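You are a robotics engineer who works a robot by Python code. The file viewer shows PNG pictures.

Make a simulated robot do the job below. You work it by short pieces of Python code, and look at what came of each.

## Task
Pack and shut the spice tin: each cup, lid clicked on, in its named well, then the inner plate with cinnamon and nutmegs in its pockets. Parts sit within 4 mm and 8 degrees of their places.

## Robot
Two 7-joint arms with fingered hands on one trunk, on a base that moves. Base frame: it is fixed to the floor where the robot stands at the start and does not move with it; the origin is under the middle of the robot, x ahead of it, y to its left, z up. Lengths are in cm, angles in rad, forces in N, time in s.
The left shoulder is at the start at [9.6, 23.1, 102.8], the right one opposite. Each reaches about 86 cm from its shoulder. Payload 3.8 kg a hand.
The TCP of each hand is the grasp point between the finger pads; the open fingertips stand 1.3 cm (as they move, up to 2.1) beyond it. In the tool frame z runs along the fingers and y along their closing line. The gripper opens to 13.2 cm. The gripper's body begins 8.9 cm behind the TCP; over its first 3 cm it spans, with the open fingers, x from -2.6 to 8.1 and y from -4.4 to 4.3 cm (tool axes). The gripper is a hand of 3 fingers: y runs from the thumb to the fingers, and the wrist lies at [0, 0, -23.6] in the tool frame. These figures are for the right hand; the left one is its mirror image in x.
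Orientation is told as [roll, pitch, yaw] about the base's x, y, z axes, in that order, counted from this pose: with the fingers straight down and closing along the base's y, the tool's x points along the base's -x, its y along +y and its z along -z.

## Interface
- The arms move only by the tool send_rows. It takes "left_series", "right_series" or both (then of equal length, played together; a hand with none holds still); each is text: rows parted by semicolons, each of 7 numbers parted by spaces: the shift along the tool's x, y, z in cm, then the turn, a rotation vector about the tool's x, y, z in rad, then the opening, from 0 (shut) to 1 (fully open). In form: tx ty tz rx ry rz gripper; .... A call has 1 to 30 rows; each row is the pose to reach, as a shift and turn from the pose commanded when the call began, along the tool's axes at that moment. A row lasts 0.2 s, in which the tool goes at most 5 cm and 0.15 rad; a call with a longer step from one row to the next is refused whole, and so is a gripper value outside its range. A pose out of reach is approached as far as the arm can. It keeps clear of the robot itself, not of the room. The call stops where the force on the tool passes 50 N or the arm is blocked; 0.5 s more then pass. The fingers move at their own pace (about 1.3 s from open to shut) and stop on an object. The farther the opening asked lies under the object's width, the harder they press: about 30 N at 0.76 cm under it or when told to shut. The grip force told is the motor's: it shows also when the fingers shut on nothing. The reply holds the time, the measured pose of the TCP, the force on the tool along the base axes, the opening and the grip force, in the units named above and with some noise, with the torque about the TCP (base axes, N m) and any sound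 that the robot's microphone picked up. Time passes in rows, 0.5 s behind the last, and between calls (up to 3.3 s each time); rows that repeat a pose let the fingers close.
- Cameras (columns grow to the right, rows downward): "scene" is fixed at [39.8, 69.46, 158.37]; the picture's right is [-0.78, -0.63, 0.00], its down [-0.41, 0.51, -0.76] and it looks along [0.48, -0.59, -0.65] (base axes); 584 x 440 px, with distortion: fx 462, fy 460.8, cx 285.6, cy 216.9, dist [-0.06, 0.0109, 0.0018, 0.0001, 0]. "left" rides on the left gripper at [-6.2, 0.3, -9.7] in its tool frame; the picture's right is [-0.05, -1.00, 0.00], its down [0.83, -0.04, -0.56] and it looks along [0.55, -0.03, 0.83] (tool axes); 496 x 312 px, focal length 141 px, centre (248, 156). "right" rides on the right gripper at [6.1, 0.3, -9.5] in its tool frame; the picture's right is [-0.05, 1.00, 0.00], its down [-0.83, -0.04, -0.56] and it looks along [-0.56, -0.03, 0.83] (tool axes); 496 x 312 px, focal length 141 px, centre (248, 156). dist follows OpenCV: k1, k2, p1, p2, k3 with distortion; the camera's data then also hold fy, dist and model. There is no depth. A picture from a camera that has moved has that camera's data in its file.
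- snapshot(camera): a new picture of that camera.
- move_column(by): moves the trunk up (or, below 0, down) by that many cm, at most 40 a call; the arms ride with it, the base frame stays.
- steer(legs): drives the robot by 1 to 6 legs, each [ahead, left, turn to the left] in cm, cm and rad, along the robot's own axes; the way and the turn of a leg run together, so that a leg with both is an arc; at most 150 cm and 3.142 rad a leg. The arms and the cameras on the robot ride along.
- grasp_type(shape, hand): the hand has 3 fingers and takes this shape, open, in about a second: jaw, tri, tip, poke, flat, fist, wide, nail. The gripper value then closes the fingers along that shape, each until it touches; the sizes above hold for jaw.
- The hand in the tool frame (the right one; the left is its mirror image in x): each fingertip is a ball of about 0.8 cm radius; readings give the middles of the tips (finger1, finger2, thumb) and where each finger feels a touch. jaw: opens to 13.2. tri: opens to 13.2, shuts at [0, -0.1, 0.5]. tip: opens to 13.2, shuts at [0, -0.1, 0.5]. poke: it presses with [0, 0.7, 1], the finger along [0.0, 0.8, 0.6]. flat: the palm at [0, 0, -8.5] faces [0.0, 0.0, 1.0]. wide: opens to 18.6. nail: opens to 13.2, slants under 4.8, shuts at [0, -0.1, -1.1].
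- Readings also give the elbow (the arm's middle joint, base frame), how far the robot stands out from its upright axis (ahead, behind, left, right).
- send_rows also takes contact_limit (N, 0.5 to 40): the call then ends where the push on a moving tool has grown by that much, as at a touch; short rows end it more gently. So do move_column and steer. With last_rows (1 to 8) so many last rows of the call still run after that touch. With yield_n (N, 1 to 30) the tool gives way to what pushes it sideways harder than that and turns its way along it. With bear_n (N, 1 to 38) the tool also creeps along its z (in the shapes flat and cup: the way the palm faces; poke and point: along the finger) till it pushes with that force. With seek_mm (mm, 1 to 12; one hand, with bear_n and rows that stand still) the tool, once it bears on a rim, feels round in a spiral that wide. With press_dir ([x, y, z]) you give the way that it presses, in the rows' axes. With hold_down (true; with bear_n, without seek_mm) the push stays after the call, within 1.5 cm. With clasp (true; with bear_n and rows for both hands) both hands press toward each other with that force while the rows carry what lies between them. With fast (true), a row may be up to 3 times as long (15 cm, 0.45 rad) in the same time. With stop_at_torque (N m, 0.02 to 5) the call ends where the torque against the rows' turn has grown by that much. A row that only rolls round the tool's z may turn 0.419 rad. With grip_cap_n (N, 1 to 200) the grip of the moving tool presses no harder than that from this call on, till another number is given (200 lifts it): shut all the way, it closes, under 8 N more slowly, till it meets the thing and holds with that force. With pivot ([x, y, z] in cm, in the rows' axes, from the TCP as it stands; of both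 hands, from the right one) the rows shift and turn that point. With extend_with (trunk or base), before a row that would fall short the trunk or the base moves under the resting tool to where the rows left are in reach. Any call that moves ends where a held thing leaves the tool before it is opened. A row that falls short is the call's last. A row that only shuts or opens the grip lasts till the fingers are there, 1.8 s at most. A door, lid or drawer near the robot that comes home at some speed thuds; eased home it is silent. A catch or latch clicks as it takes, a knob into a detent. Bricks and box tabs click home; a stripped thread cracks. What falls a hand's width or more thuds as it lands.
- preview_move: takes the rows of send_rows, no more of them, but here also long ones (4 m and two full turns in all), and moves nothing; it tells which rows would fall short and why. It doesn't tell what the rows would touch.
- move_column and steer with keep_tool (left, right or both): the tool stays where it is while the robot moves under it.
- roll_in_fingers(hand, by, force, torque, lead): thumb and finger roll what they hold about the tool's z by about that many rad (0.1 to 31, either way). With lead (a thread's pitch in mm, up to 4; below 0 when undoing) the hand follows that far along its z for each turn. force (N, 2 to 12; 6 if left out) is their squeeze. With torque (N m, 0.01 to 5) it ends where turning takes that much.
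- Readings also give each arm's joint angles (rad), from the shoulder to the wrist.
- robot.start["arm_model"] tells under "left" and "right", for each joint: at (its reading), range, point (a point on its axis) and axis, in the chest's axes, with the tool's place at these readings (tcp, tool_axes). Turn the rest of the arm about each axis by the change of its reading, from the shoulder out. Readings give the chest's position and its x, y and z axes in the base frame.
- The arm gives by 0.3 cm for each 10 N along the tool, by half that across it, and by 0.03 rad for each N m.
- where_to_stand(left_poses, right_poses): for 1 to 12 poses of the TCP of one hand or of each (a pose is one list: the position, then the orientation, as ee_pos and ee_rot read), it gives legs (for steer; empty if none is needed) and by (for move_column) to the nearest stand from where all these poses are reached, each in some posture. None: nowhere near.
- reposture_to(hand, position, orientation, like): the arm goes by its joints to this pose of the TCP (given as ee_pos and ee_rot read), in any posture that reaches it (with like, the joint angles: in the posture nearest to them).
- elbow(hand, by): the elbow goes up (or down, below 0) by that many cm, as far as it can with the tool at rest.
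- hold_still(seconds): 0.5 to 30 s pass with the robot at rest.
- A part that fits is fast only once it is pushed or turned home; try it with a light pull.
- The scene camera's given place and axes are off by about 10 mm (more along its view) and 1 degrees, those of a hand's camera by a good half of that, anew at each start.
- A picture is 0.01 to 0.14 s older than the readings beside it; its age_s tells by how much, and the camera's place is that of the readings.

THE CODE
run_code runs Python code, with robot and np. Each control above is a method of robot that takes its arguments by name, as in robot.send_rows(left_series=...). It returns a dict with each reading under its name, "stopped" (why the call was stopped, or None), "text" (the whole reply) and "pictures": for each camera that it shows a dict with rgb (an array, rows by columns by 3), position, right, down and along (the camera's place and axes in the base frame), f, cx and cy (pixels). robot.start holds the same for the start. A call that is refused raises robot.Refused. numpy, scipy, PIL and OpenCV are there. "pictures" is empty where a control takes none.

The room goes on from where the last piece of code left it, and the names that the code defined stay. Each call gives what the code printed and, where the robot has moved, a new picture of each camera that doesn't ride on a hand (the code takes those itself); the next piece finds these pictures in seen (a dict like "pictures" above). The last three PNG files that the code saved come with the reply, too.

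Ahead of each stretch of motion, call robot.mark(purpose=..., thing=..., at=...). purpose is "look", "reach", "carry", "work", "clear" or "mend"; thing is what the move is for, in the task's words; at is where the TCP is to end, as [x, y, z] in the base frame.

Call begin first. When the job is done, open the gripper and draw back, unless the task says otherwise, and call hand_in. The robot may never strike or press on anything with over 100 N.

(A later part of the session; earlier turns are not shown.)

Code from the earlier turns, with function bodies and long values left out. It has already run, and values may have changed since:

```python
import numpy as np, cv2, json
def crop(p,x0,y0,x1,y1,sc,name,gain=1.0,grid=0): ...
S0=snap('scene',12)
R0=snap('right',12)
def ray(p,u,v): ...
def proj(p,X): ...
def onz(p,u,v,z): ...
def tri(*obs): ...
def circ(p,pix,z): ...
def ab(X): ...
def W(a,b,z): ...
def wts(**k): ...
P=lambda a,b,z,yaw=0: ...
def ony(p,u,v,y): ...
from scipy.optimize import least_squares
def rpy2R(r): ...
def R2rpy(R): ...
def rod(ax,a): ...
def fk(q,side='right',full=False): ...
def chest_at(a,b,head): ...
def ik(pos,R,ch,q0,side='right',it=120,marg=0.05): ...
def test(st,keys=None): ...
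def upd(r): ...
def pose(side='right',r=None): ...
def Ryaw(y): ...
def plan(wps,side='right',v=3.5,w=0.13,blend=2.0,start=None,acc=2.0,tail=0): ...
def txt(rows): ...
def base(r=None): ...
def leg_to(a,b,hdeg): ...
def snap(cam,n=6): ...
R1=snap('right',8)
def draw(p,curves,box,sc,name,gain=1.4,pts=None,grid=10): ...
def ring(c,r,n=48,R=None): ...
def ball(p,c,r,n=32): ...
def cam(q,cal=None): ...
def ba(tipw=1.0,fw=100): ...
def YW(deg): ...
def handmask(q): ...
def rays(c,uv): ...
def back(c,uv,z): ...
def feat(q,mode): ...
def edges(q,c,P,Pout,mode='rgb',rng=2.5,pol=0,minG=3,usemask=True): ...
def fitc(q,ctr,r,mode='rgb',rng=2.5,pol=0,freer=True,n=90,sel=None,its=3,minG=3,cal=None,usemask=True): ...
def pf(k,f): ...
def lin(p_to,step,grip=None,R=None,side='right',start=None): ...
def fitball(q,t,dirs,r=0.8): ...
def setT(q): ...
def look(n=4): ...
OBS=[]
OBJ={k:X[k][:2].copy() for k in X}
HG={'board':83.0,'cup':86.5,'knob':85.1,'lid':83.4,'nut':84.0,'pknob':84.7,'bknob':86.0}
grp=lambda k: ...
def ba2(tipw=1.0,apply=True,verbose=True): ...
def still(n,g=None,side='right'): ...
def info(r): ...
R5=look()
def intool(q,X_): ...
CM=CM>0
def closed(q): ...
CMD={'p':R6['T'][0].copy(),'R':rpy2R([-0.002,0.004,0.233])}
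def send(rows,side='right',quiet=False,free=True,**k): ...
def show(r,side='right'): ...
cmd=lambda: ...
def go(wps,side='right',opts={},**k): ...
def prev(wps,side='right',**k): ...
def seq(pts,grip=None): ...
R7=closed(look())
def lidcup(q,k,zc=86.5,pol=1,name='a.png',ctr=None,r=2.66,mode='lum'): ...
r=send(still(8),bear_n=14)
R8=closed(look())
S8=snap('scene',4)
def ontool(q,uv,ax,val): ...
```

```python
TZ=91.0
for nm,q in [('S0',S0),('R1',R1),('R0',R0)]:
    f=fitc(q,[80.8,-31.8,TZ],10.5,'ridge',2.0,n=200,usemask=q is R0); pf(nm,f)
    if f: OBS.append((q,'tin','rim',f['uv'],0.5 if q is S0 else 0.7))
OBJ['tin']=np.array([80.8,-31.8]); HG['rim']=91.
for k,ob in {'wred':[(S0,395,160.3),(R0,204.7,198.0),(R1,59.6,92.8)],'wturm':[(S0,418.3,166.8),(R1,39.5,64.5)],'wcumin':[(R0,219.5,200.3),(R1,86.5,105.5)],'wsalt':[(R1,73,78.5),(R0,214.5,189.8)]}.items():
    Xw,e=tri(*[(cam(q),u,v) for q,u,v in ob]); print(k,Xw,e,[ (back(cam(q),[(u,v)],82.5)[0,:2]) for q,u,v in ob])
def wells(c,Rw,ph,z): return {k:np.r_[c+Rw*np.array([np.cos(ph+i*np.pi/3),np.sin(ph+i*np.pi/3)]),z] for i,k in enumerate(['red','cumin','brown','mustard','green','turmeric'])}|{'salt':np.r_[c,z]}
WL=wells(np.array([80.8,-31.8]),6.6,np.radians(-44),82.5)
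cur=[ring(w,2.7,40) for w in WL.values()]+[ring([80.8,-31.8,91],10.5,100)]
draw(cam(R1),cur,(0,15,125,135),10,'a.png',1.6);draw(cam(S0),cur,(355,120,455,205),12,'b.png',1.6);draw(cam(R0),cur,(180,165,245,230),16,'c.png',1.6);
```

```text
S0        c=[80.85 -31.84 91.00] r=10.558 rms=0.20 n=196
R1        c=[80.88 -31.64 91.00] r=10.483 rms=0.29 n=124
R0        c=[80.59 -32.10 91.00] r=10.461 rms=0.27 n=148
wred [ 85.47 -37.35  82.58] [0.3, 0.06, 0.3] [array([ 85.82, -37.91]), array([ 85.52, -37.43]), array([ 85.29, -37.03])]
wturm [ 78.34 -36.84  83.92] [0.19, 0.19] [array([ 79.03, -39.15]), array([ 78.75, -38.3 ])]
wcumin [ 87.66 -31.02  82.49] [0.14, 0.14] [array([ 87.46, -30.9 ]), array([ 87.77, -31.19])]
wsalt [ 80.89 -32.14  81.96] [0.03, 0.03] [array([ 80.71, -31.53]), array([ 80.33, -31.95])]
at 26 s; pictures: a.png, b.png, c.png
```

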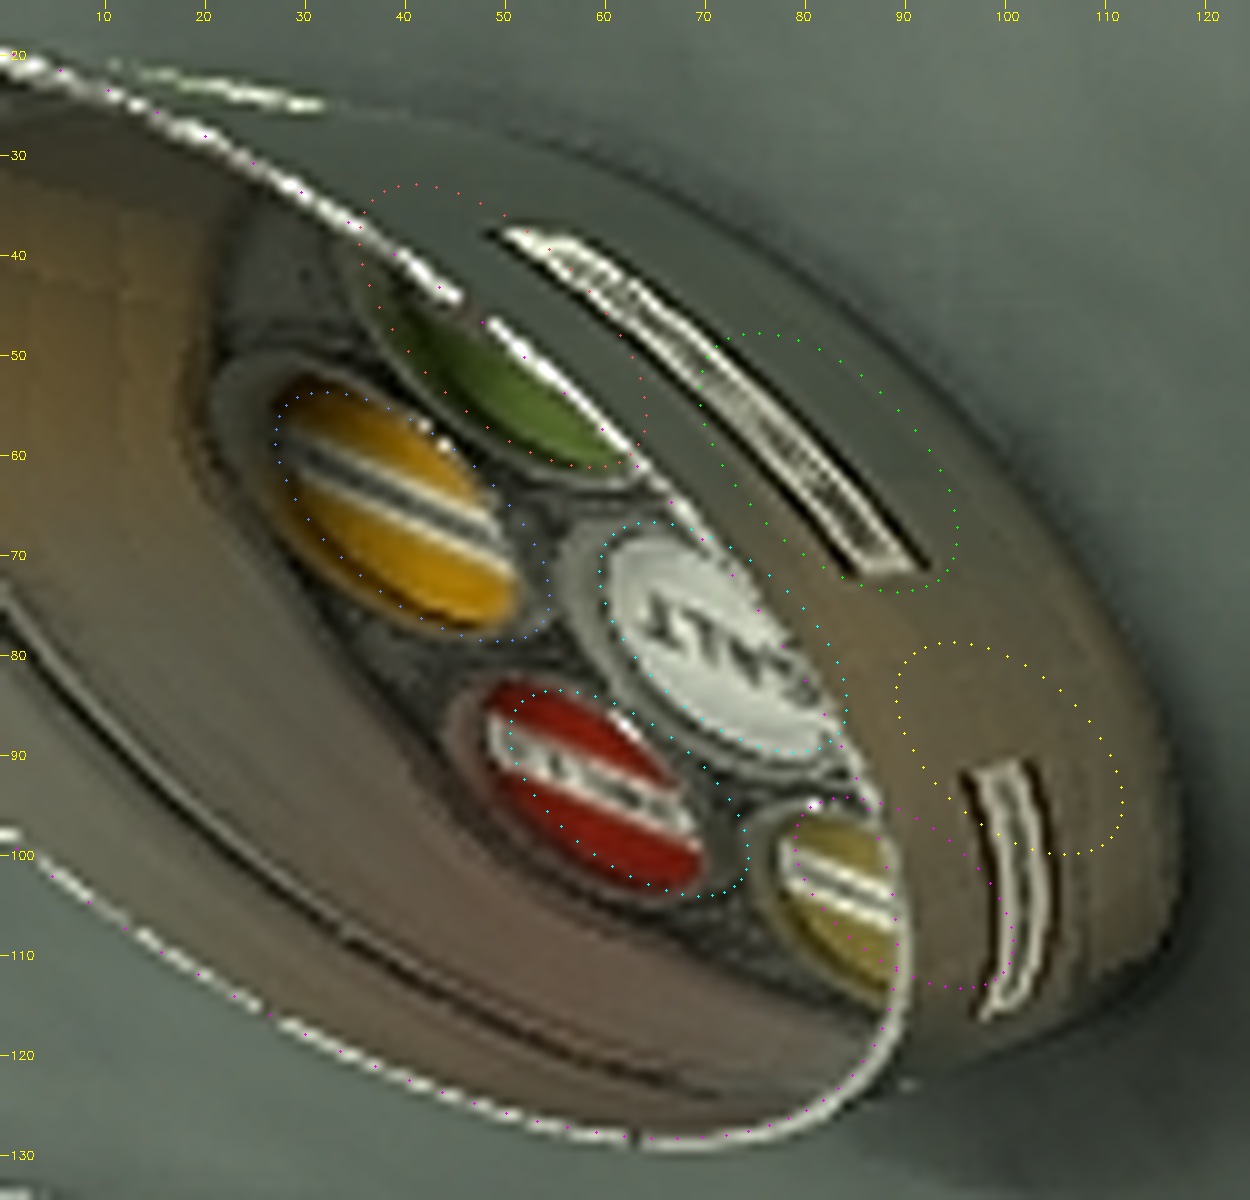

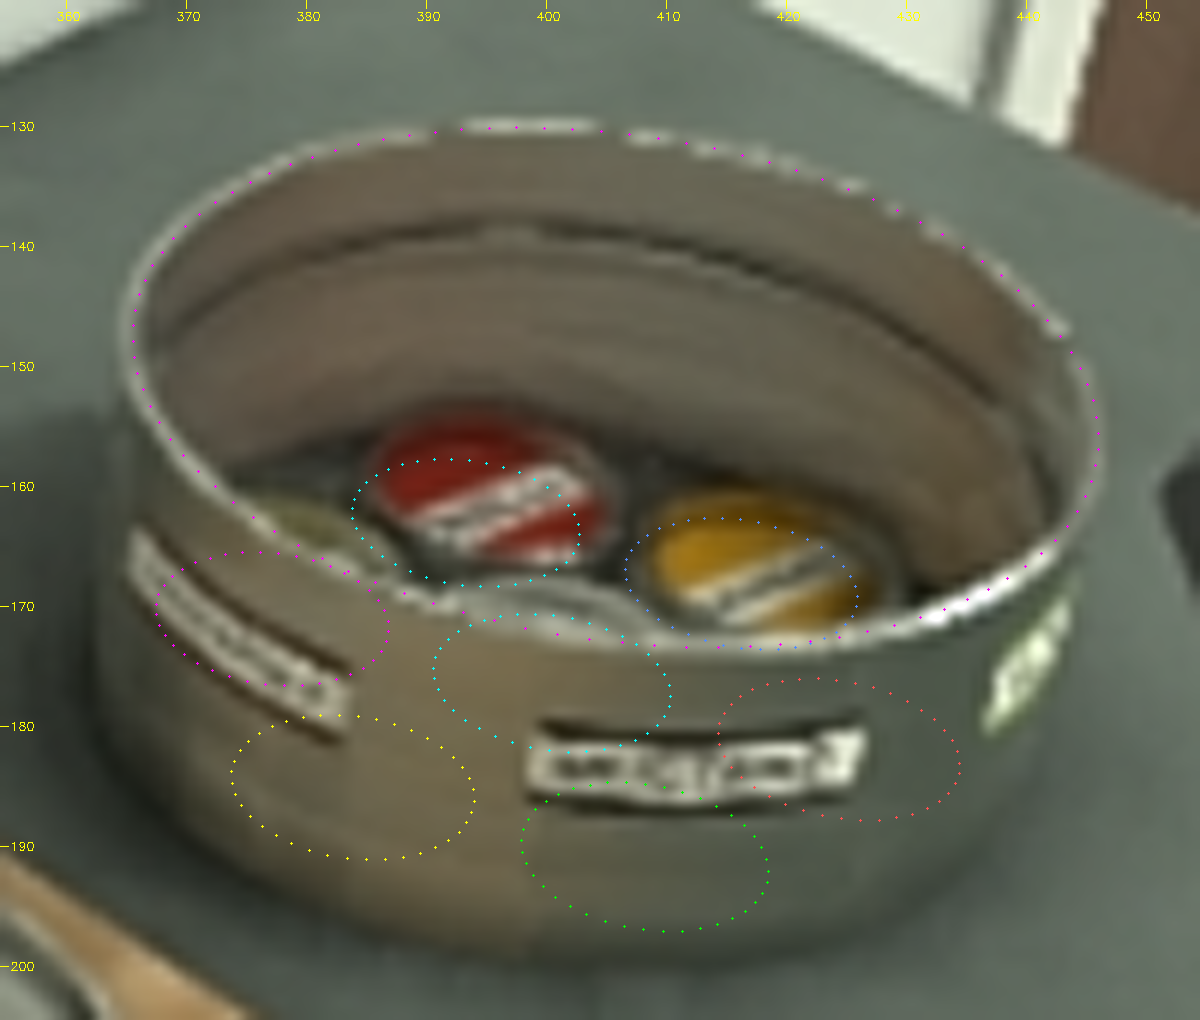

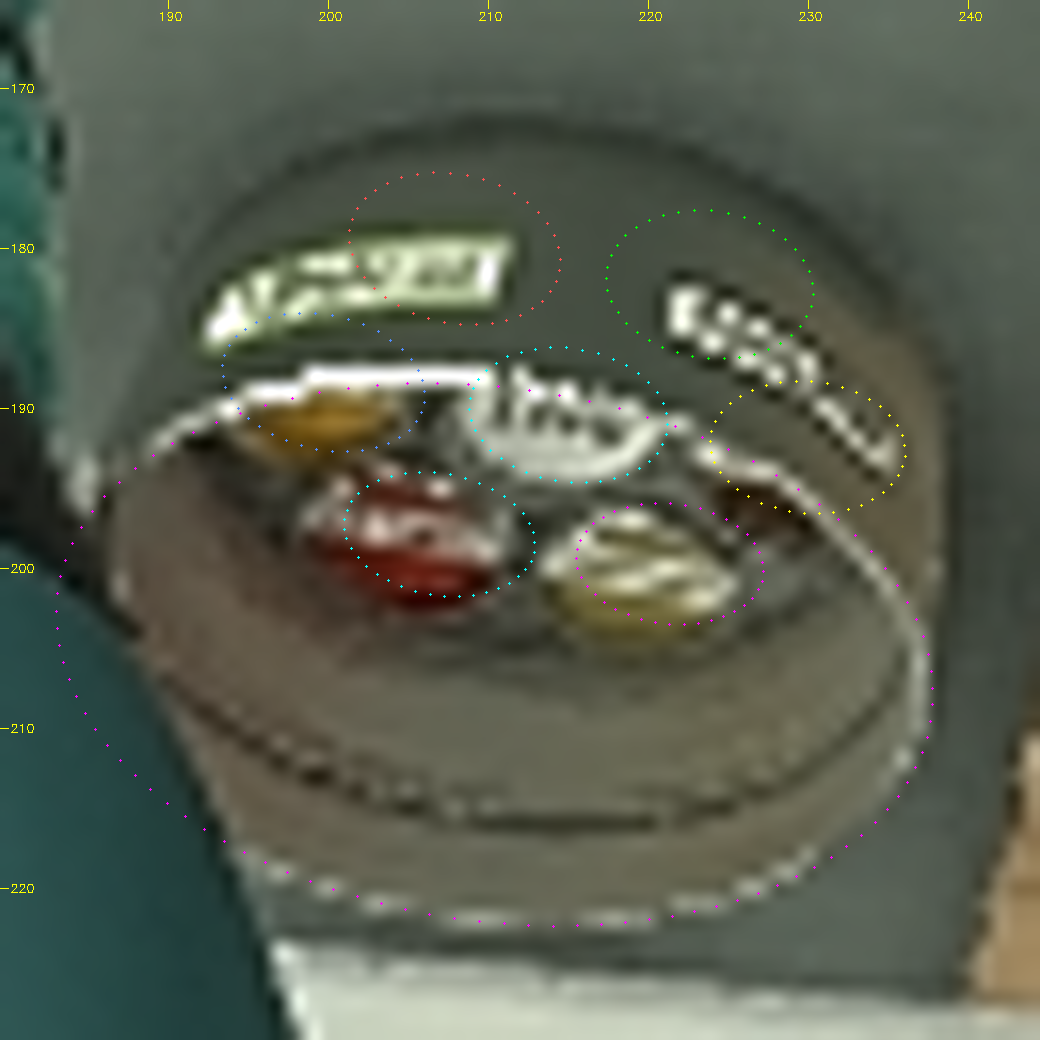

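```python
TC=np.array([80.85,-31.8]); WL=wells(TC,6.7,np.radians(-51),82.5)
robot.mark(purpose='work',thing='light pull on the lid of the brown cup',at=[71.7,14.7,91])
r=go([([CMD['p'][0],CMD['p'][1],91],None,0)],v=1.2,tail=2); info(r)
R9=closed(look()); S9=snap('scene',4)
crop(R9,200,85,320,185,10,'a.png',1.6,10);crop(S9,290,230,380,320,10,'c.png',1.4,10);
Rb=Ryaw(np.radians(60)); OFF=np.array([0,0.48,0]); tb=np.r_[WL['brown'][:2],98.5]-Rb@OFF
wp=[([75,0,97],Ryaw(np.radians(30)),0),([79,-13,98.7],Ryaw(np.radians(47)),0),(tb,Rb,0)]
prev(wp,v=3.0); prev(wp+[(tb-[0,0,10.8],Rb,0)],v=3.0);
```

```text
t=27.3 pos [71.75 14.76 90.89] cmd [71.71 14.69 90.96] rot [-0.002, -0.003, 0.227] F [0.17, 0.2, -0.44] gap 0.6 gf 18.3
{'mean force': [0.17, 0.2, -0.44], 'wrist_torque': [0.0, -0.02, -0.02], 'fingertips': [[1.17, 1.22, 0.42], [-1.19, 1.01, 0.39], [0.04, -0.91, 0.41]], 'touch': [[0.73, 0.87, 0.53], [-0.58, 0.92, 0.5], [0.01, -0.28, 0.48]]}
17 rows: every row is in reach
20 rows: every row is in reach
at 27 s; pictures: scene, a.png, c.png
```

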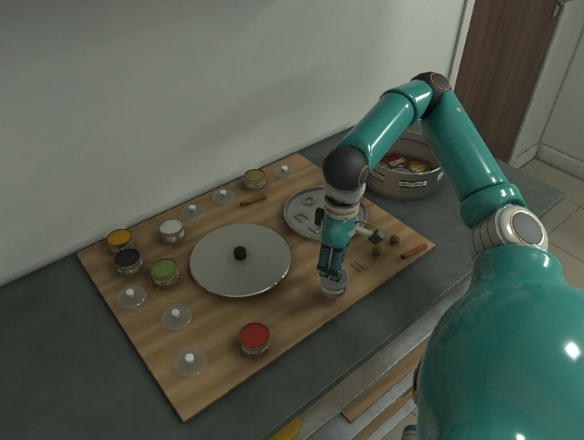

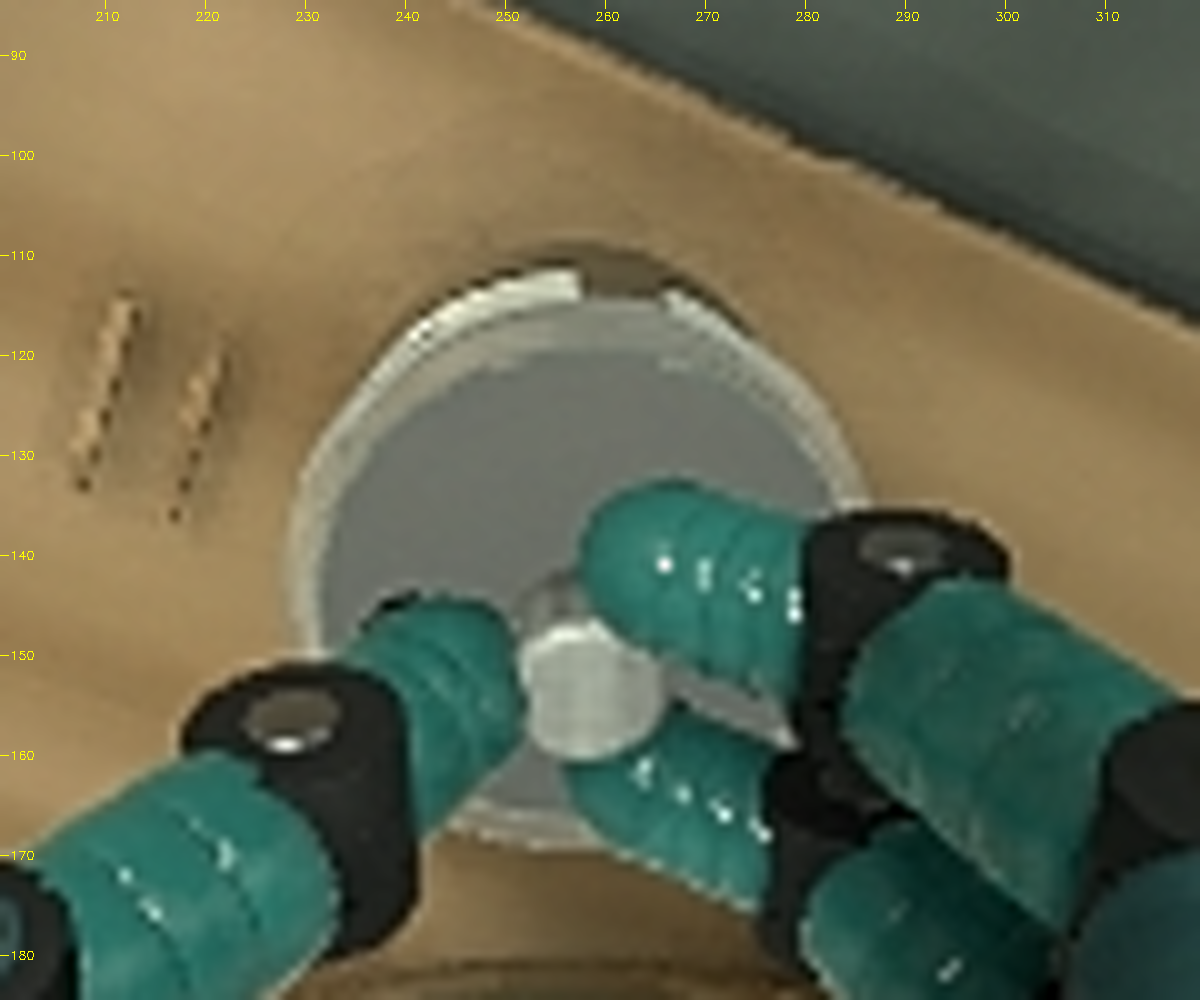

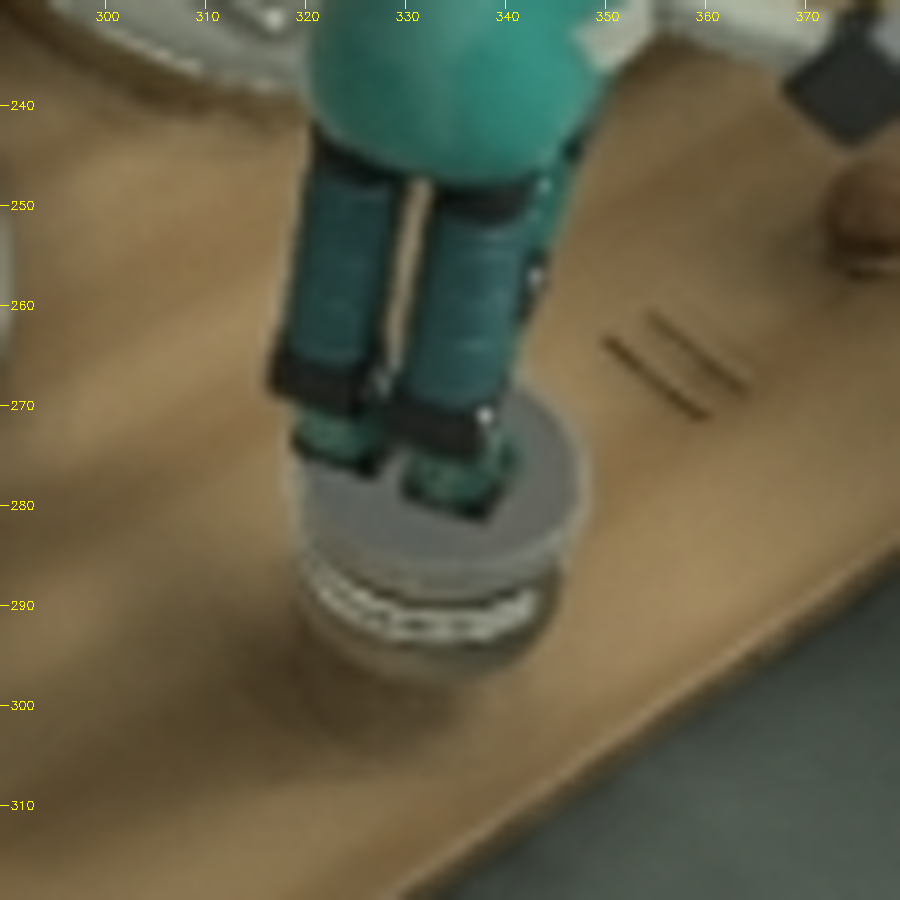

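```python
robot.mark(purpose='carry',thing='brown cup to its well',at=[tb[0],tb[1],87.8])
r=go(wp,v=3.0,tail=1); info(r); print(r['right_joint angles'])
R10=closed(look(6)); S10=snap('scene',4)
crop(R10,0,0,496,312,3,'a.png',1.5,20); crop(R10,170,10,350,190,8,'b.png',1.7,10);crop(S10,340,60,470,210,8,'c.png',1.4,10);
```

```text
t=31.1 pos [ 83.72 -25.78  98.42] cmd [ 83.7  -25.78  98.45] rot [-0.004, 0.003, 1.042] F [-0.4, 0.3, -1.2] gap 0.57 gf 17.8
{'wrist_torque': [-0.03, -0.01, -0.04], 'fingertips': [[1.17, 1.22, 0.42], [-1.19, 1.01, 0.39], [0.04, -0.91, 0.41]], 'touch': [[0.66, 0.85, 0.5], [-0.71, 0.96, 0.5], [-0.01, -0.25, 0.44]]}
[2.436, 2.03, -1.489, 1.506, 1.765, -1.977, -2.361]
at 31 s; pictures: scene, a.png, b.png, c.png
```

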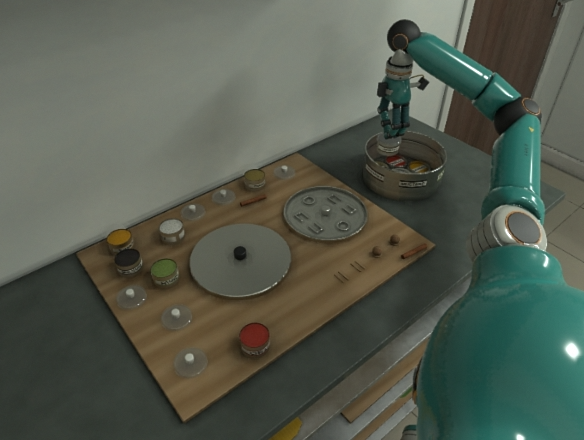

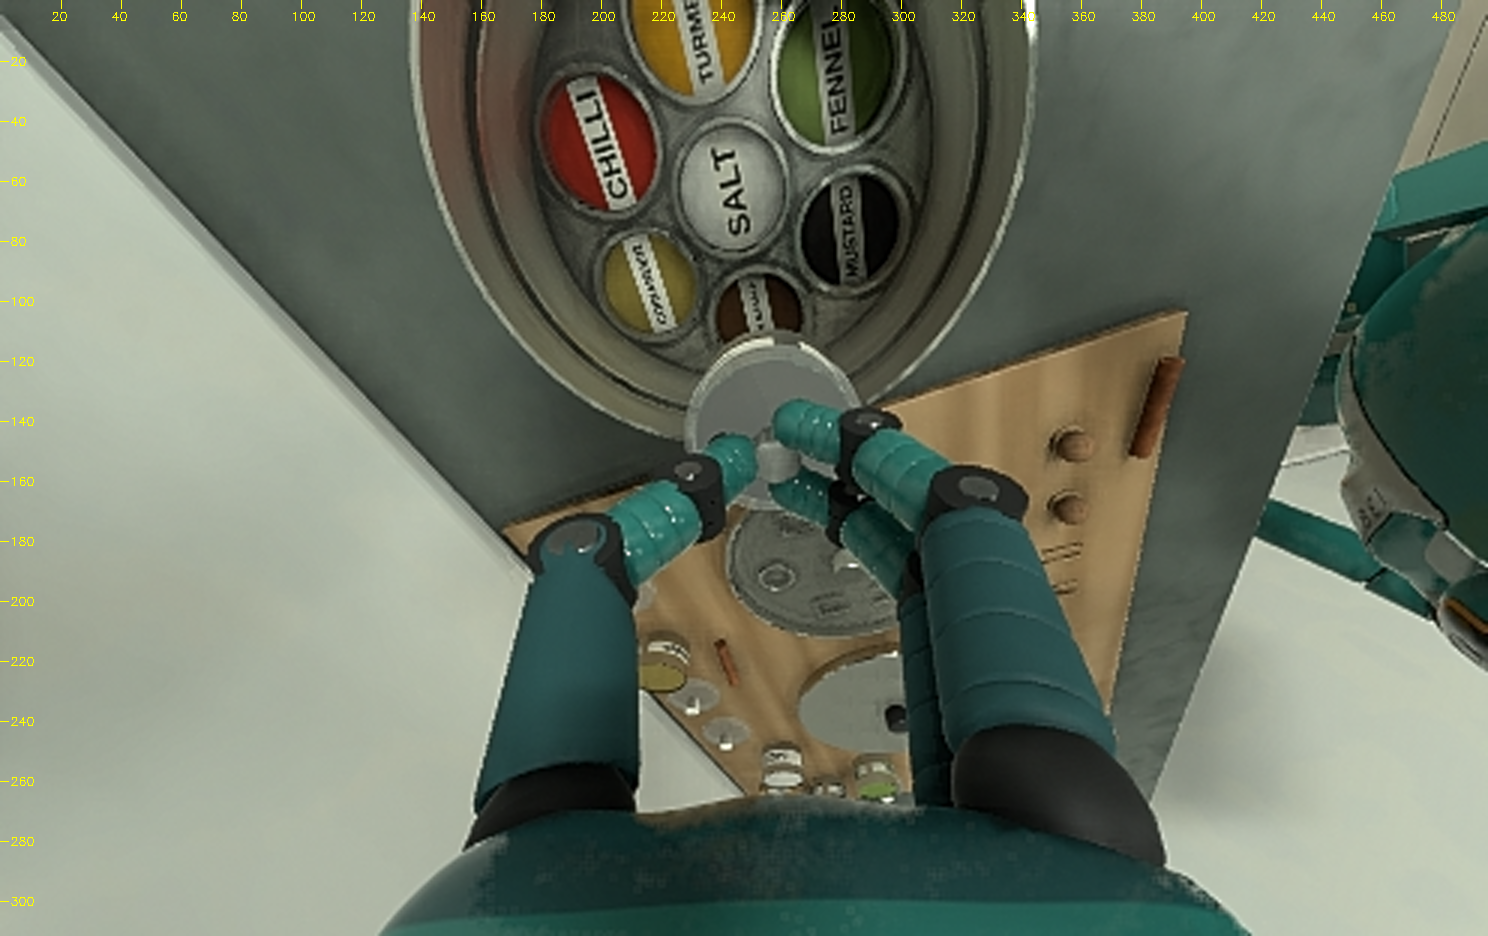

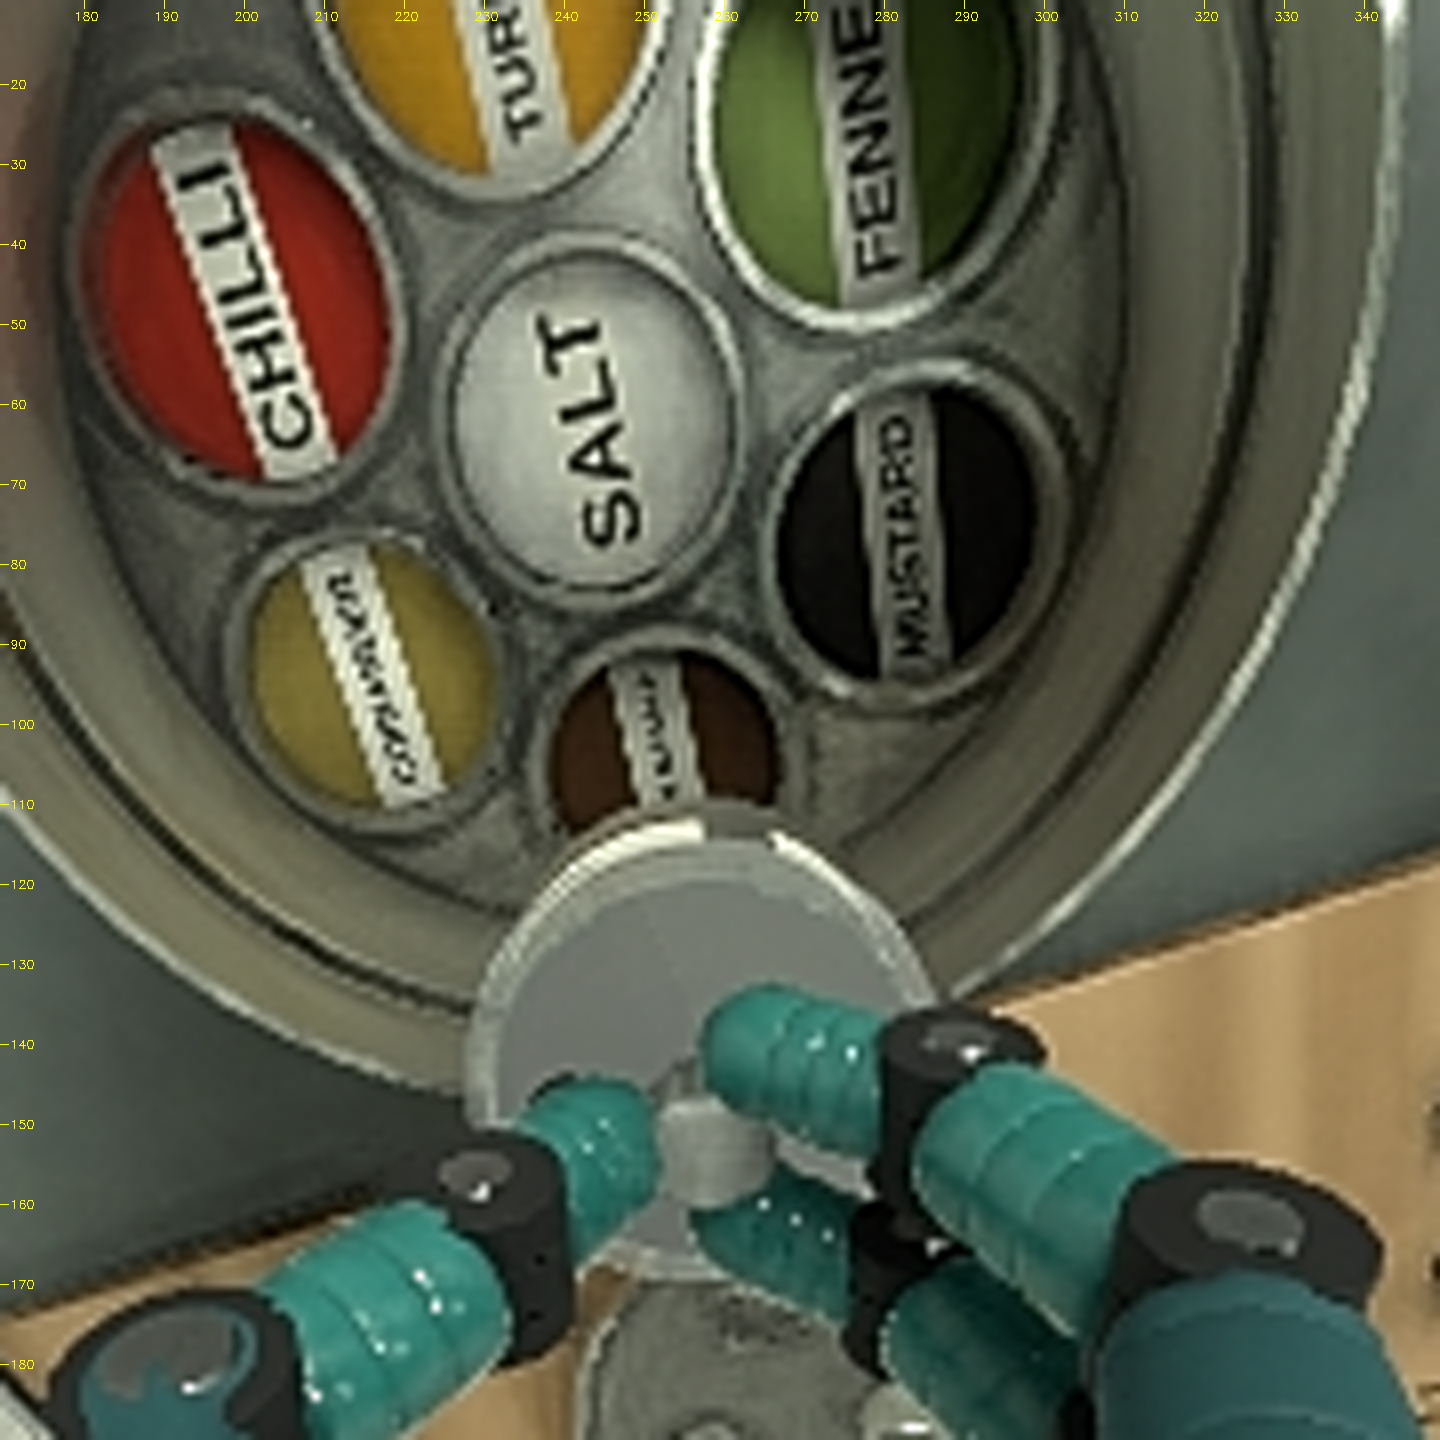

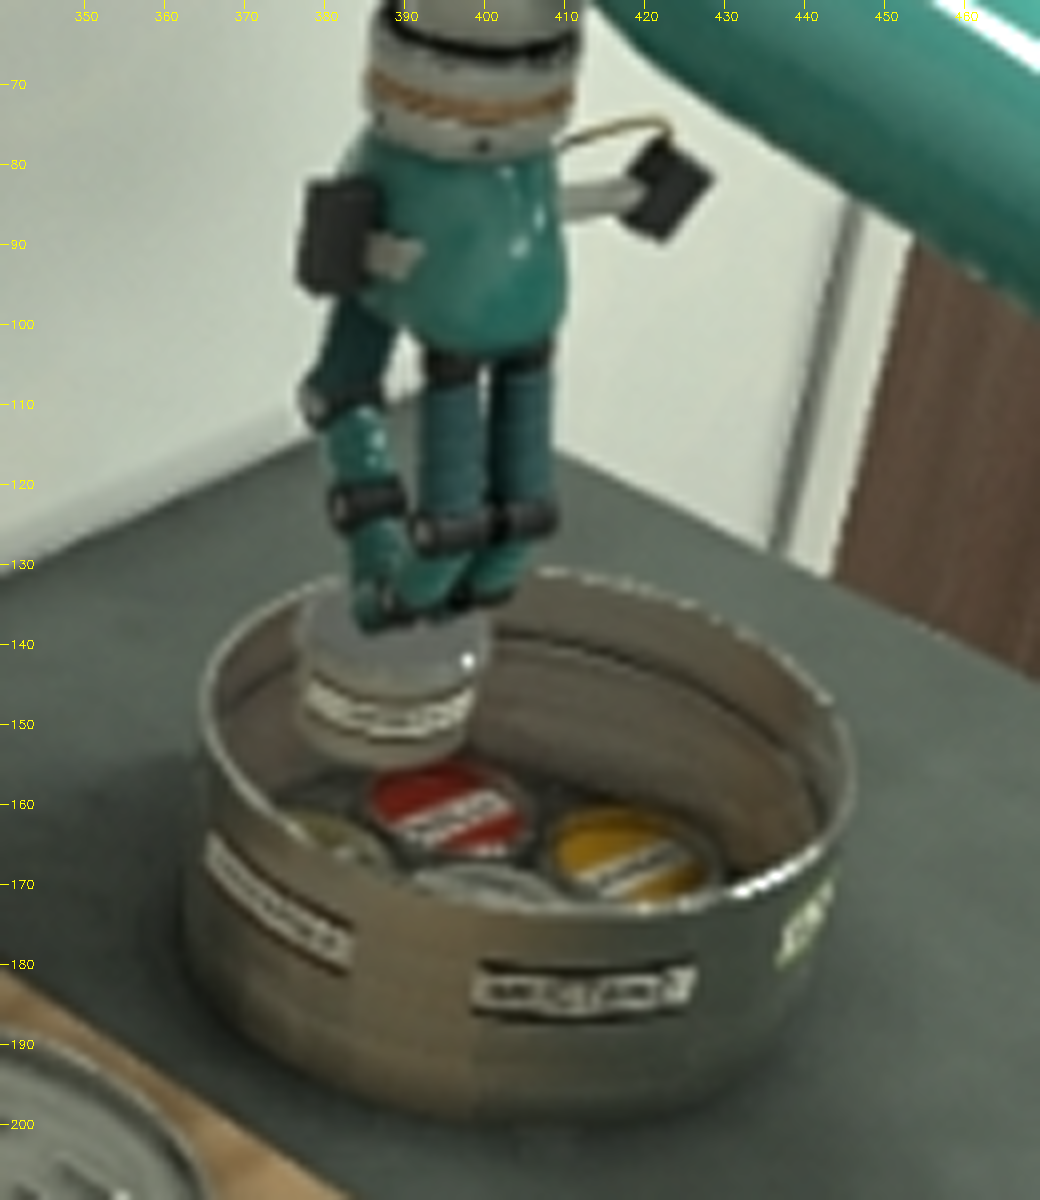

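```python
c=cam(R10)
init={'red':(198.5,47),'salt':(243.5,62),'mustard':(283.5,76),'cumin':(215.5,94),'green':(278,22),'brown':(252.5,104.5),'turmeric':(230,6)}
ZW=83.2; cur=[]; WF={}
cupmask=CM.copy(); m=np.zeros((312,496),np.uint8); cv2.ellipse(m,(257,140),(33,34),0,0,360,1,-1); cupmask|=m>0; R10['mask']=cupmask
for k,uv in init.items():
    c0=WL[k].copy(); c0[2]=ZW
    f=fitc(R10,c0,2.98,'ridge',3.0,n=120,minG=2,its=4); pf(k,f); cur.append(f['e']); WF[k]=f
ft=fitc(R10,[*TC,91],10.5,'ridge',3,n=240); pf('rim',ft); cur.append(ft['e'])
draw(c,cur,(130,0,350,150),7,'a.png',1.6)
def hexfit(P):
    ks=list(P); 
    s=least_squares(lambda x:np.concatenate([wells(x[:2],x[2],x[3],0)[k][:2]-P[k][:2] for k in ks]),[*TC,6.7,np.radians(-51)],loss='soft_l1',f_scale=.05)
    print('hex c',s.x[:2],'R %.3f ph %.2f'%(s.x[2],np.degrees(s.x[3])),'res',s.fun); return s.x
hx=hexfit({k:f['c'] for k,f in WF.items()})
```

```text
red       c=[85.40 -37.11 83.20] r=2.915 rms=0.33 n=111
salt      c=[81.03 -32.03 83.20] r=2.921 rms=0.12 n=120
mustard   c=[76.61 -26.94 83.20] r=2.906 rms=0.25 n=116
cumin     c=[87.57 -30.81 83.20] r=2.957 rms=0.34 n=110
green     c=[74.40 -33.27 83.20] r=2.916 rms=0.15 n=89
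brown     c=[83.23 -25.78 83.20] r=2.868 rms=0.33 n=63
turmeric  c=[78.48 -38.42 83.20] r=3.217 rms=0.50 n=47
rim       c=[81.02 -32.00 91.00] r=10.336 rms=0.22 n=119
hex c [ 80.99 -32.04] R 6.714 ph -49.45 res [-0.04 -0.04 -0.04 -0.02  0.02 -0.01  0.02 -0.01 -0.01 -0.01 -0.01  0.07  0.28  0.04]
at 31 s; pictures: a.png
```

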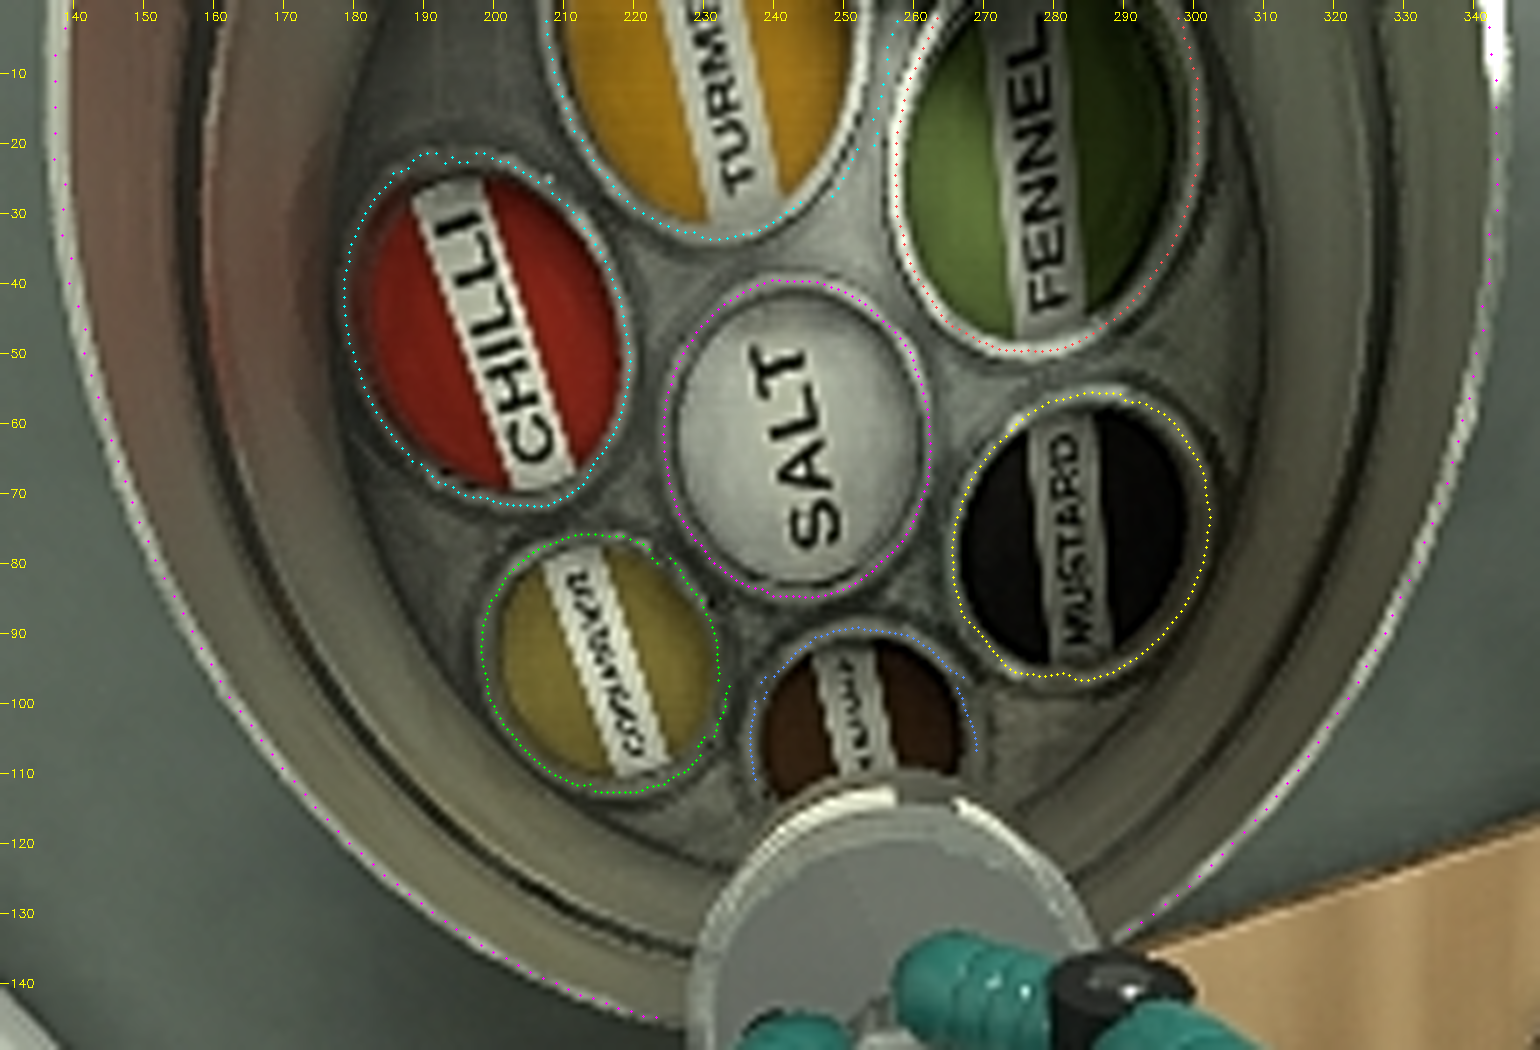

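```python
OBS.append((R10,'tin','rim',ft['uv'],0.4))
for k,uv,sg in [('nut1',(357.2,148),.7),('nut2',(356.6,169),.7),('NR',(395.2,103.6),.6),('FR',(167.3,175.3),.7),('B',(231,235.3),.7),('C',(242,247.3),.7),('cumin',(220.5,225.3),.7),('salt',(260.5,258.3),.8),('green',(292.5,263),.8)]:
    print(k,proj(c,np.r_[OBJ[k],HG[grp(k)]])[0]-uv,end=' '); OBS.append((R10,k,grp(k),np.array(uv),sg))
print()
for k in ['salt']: OBS.append((R10,'tin','well',WF[k]['uv'],0.3))
HG['well']=83.0
for k in ['red','cumin','green','mustard']: OBJ['w'+k]=WF[k]['c'][:2].copy(); OBS.append((R10,'w'+k,'well',WF[k]['uv'],0.3))
for k,q,nm in [('red',R1,'R1'),('salt',R1,'R1'),('red',S0,'S0')]:
    f=fitc(q,np.r_[WF[k]['c'][:2],83.0],2.95,'ridge',2.5,n=100,minG=1.5,usemask=False,freer=False); pf(nm+k,f)
s=ba2()
c=cam(R10)
for z in [90.3,90.6,90.9]:
    for nm,q in [('S0',S0),('R1',R1),('R10',R10)]: pf(nm,fitc(q,[*OBJ['tin'],z],10.55,'ridge',3,n=240,usemask=q is R10))
for z in [87,87.5,88,88.5]:
    print(z,'dark line R10',circ(c,[(157,30),(163,75),(180,110),(210,131),(328,30),(321,80),(300,115),(159,3),(327,3)],z),'S0',circ(cam(S0),[(368,147.5),(378,141.3),(390,138.6),(405,138.7),(420,142.5),(432,149),(438,153.5)],z))
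print('inner',circ(c,[(160.5,30),(166,75),(183,108),(212,128),(325,30),(318,80),(297,113)],88))
print('floor',circ(c,[(177,40),(182,78),(196,102),(220,119),(310,40),(305,78),(289,104)],82.4))
draw(cam(R1),[ring([*OBJ[k],z],2.95,60) for k in('wred','tin','wcumin') for z in (83.2,)]+[ring([*OBJ[k],82.4],2.7,60) for k in('wred','tin','wcumin')],(15,40,105,125),14,'a.png',1.7);
```

```text
nut1 [0.79 0.81] nut2 [-0.1   0.86] NR [ 0.26 -1.33] FR [-1.33  0.16] B [-0.96  0.71] C [-0.74  0.54] cumin [-2.4   0.39] salt [0.07 1.25] green [-0.78  0.05] 
R1red     c=[85.47 -36.97 83.00] r=2.950 rms=0.48 n=74
R1salt    c=[81.11 -31.84 83.00] r=2.950 rms=0.53 n=65
S0red     c=[85.37 -37.34 83.00] r=2.950 rms=0.45 n=62
R [1.1293, -0.4373, -1.2293, 0.0092, -0.0029, 0.0058, 0.0002] sd [0.051, 0.033, 0.066, 0.001, 0.001, 0.002, 0.003] 
S [0.5439, -0.9476, -0.7655, 0.0055, 0.0002, -0.0059, 0.0036] 
chi obs 0.51 tips 0.86 {'bknob': 85.97, 'board': 82.82, 'cup': 86.57, 'knob': 84.97, 'lid': 83.41, 'nut': 83.9, 'pknob': 84.84, 'rim': 90.7, 'well': 83.5}
S0        c=[81.23 -32.71 90.30] r=10.627 rms=0.21 n=235
R1        c=[81.12 -32.51 90.30] r=10.684 rms=0.27 n=149
R10       c=[81.07 -32.04 90.30] r=10.773 rms=0.21 n=119
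S0        c=[81.04 -32.26 90.60] r=10.580 rms=0.21 n=235
R1        c=[81.01 -32.11 90.60] r=10.593 rms=0.27 n=149
R10       c=[81.05 -32.04 90.60] r=10.602 rms=0.21 n=119
S0        c=[80.86 -31.81 90.90] r=10.533 rms=0.21 n=235
R1        c=[80.90 -31.72 90.90] r=10.502 rms=0.27 n=149
R10       c=[81.04 -32.04 90.90] r=10.432 rms=0.21 n=119
87 dark line R10 (array([ 81.25, -31.69]), np.float64(10.982214640799082), np.float64(0.17299264385495902)) S0 (array([ 81.79, -33.64]), np.float64(10.395746948876535), np.float64(0.08218808368027096))
87.5 dark line R10 (array([ 81.23, -31.7 ]), np.float64(10.735654753301606), np.float64(0.16910881457262544)) S0 (array([ 81.5 , -32.92]), np.float64(10.32212738788411), np.float64(0.08160605232946466))
88 dark line R10 (array([ 81.2, -31.7]), np.float64(10.489094865803775), np.float64(0.1652249852902952)) S0 (array([ 81.21, -32.2 ]), np.float64(10.248507826891045), np.float64(0.08102402097865907))
88.5 dark line R10 (array([ 81.18, -31.71]), np.float64(10.242534978306168), np.float64(0.1613411560079629)) S0 (array([ 80.91, -31.47]), np.float64(10.174888265899476), np.float64(0.08044198962784539))
inner (array([ 81.11, -31.88]), np.float64(10.034475543316887), np.float64(0.16668707779345196))
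floor (array([ 81.09, -32.04]), np.float64(10.34186350400485), np.float64(0.12901212568537795))
at 31 s; pictures: a.png
```

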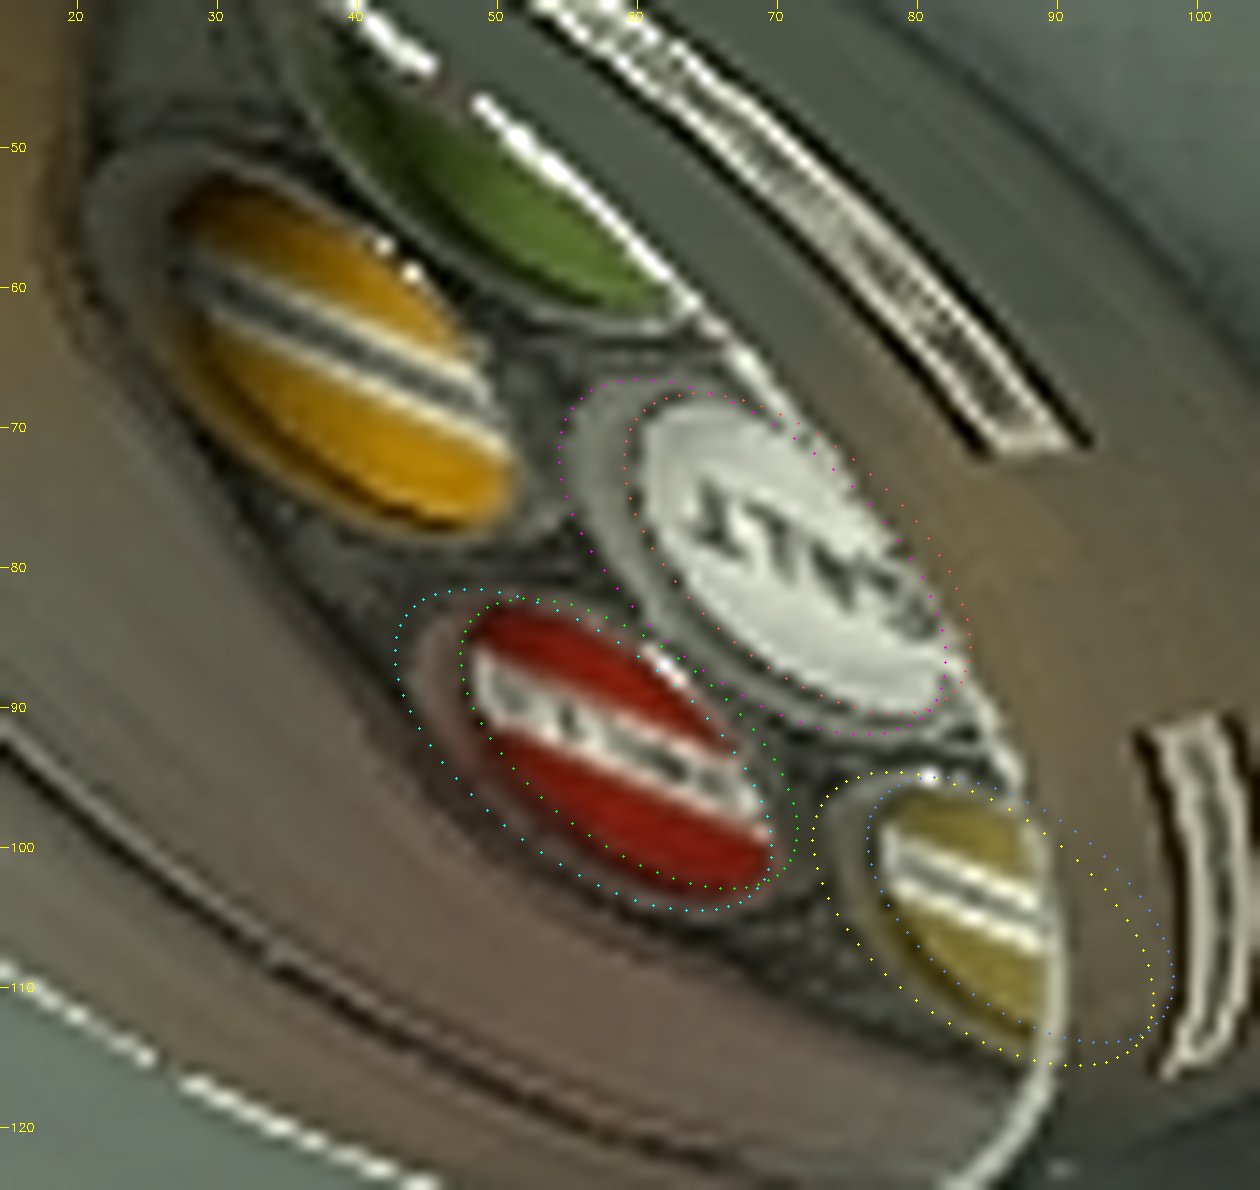

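```python
ZW=83.1
def wellfit(q,keys,TCg=None,name='a.png',box=(110,0,390,190),rng=2.5):
    c=cam(q); P={}; cur=[]
    for k in keys:
        c0=WL[k].copy(); c0[2]=ZW
        f=fitc(q,c0,2.93,'ridge',rng,n=120,minG=1.5,its=4,freer=False); pf(k,f)
        if f and f['n']>25: P[k]=f; cur.append(f['e'])
    ft=fitc(q,[*TC,90.65],10.58,'ridge',3,n=300,freer=False); pf('rim',ft)
    if ft: cur.append(ft['e'])
    draw(c,cur+[ring([*WL[k][:2],ZW],2.93,30) for k in WL],box,5,name,1.7); return P,ft
P,ft=wellfit(R10,['red','salt','mustard','cumin','green','brown'])
hx=hexfit({k:f['c'] for k,f in P.items()}); TC=hx[:2].copy(); RW,PH=hx[2],hx[3]; WL=wells(TC,RW,PH,82.4); print(WL['brown'])
inw=(TC-WL['brown'][:2])/RW
tb=np.r_[WL['brown'][:2]+0.08*inw,91.0]-Rb@OFF
r=go([(tb,Rb,0)],v=1.6,tail=1); info(r)
R11=look(6); R11['mask']=cupmask
P,ft=wellfit(R11,['salt','mustard','cumin','red','green','brown'])
print({k:(f['c']-WL[k])[:2] for k,f in P.items()},R11['T'][0])
```

```text
red       c=[85.44 -37.17 83.10] r=2.930 rms=0.33 n=108
salt      c=[81.05 -32.06 83.10] r=2.930 rms=0.14 n=120
mustard   c=[76.60 -26.93 83.10] r=2.930 rms=0.26 n=116
cumin     c=[87.67 -30.84 83.10] r=2.930 rms=0.43 n=103
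green     c=[74.29 -32.65 83.10] r=2.930 rms=0.69 n=40
brown     c=[83.28 -25.72 83.10] r=2.930 rms=0.37 n=57
rim       c=[81.05 -32.04 90.65] r=10.580 rms=0.22 n=146
hex c [ 81.01 -32.05] R 6.763 ph -49.62 res [-0.05 -0.03 -0.04  0.01  0.03  0.03 -0.    0.01  0.07 -0.62 -0.    0.04]
[ 83.28 -25.68  82.4 ]
t=32.7 pos [ 83.55 -25.83  91.02] cmd [ 83.63 -25.94  91.01] rot [-0.004, 0.005, 1.05] F [0.5, -0.3, -1.4] gap 0.57 gf 18.2
{'wrist_torque': [0.0, -0.01, -0.02], 'fingertips': [[1.17, 1.22, 0.42], [-1.19, 1.01, 0.39], [0.04, -0.91, 0.41]], 'touch': [[0.7, 0.93, 0.51], [-0.72, 0.78, 0.5], [-0.02, -0.33, 0.4]]}
salt      c=[80.96 -31.92 83.10] r=2.930 rms=0.43 n=104
mustard   c=[76.51 -26.85 83.10] r=2.930 rms=0.43 n=105
cumin     c=[87.53 -30.76 83.10] r=2.930 rms=0.59 n=82
red       c=[85.32 -37.16 83.10] r=2.930 rms=0.46 n=99
green     c=[74.33 -33.17 83.10] r=2.930 rms=0.44 n=55
brown     c=[83.00 -25.64 83.10] r=2.930 rms=0.48 n=31
rim       c=[80.93 -32.02 90.65] r=10.580 rms=0.45 n=103
{'salt': array([-0.05,  0.13]), 'mustard': array([-0.12,  0.05]), 'cumin': array([-0.13,  0.07]), 'red': array([-0.08,  0.05]), 'green': array([-0.03,  0.1 ]), 'brown': array([-0.29,  0.04])} [ 83.49 -25.84  91.02]
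at 33 s; pictures: scene, a.png
```

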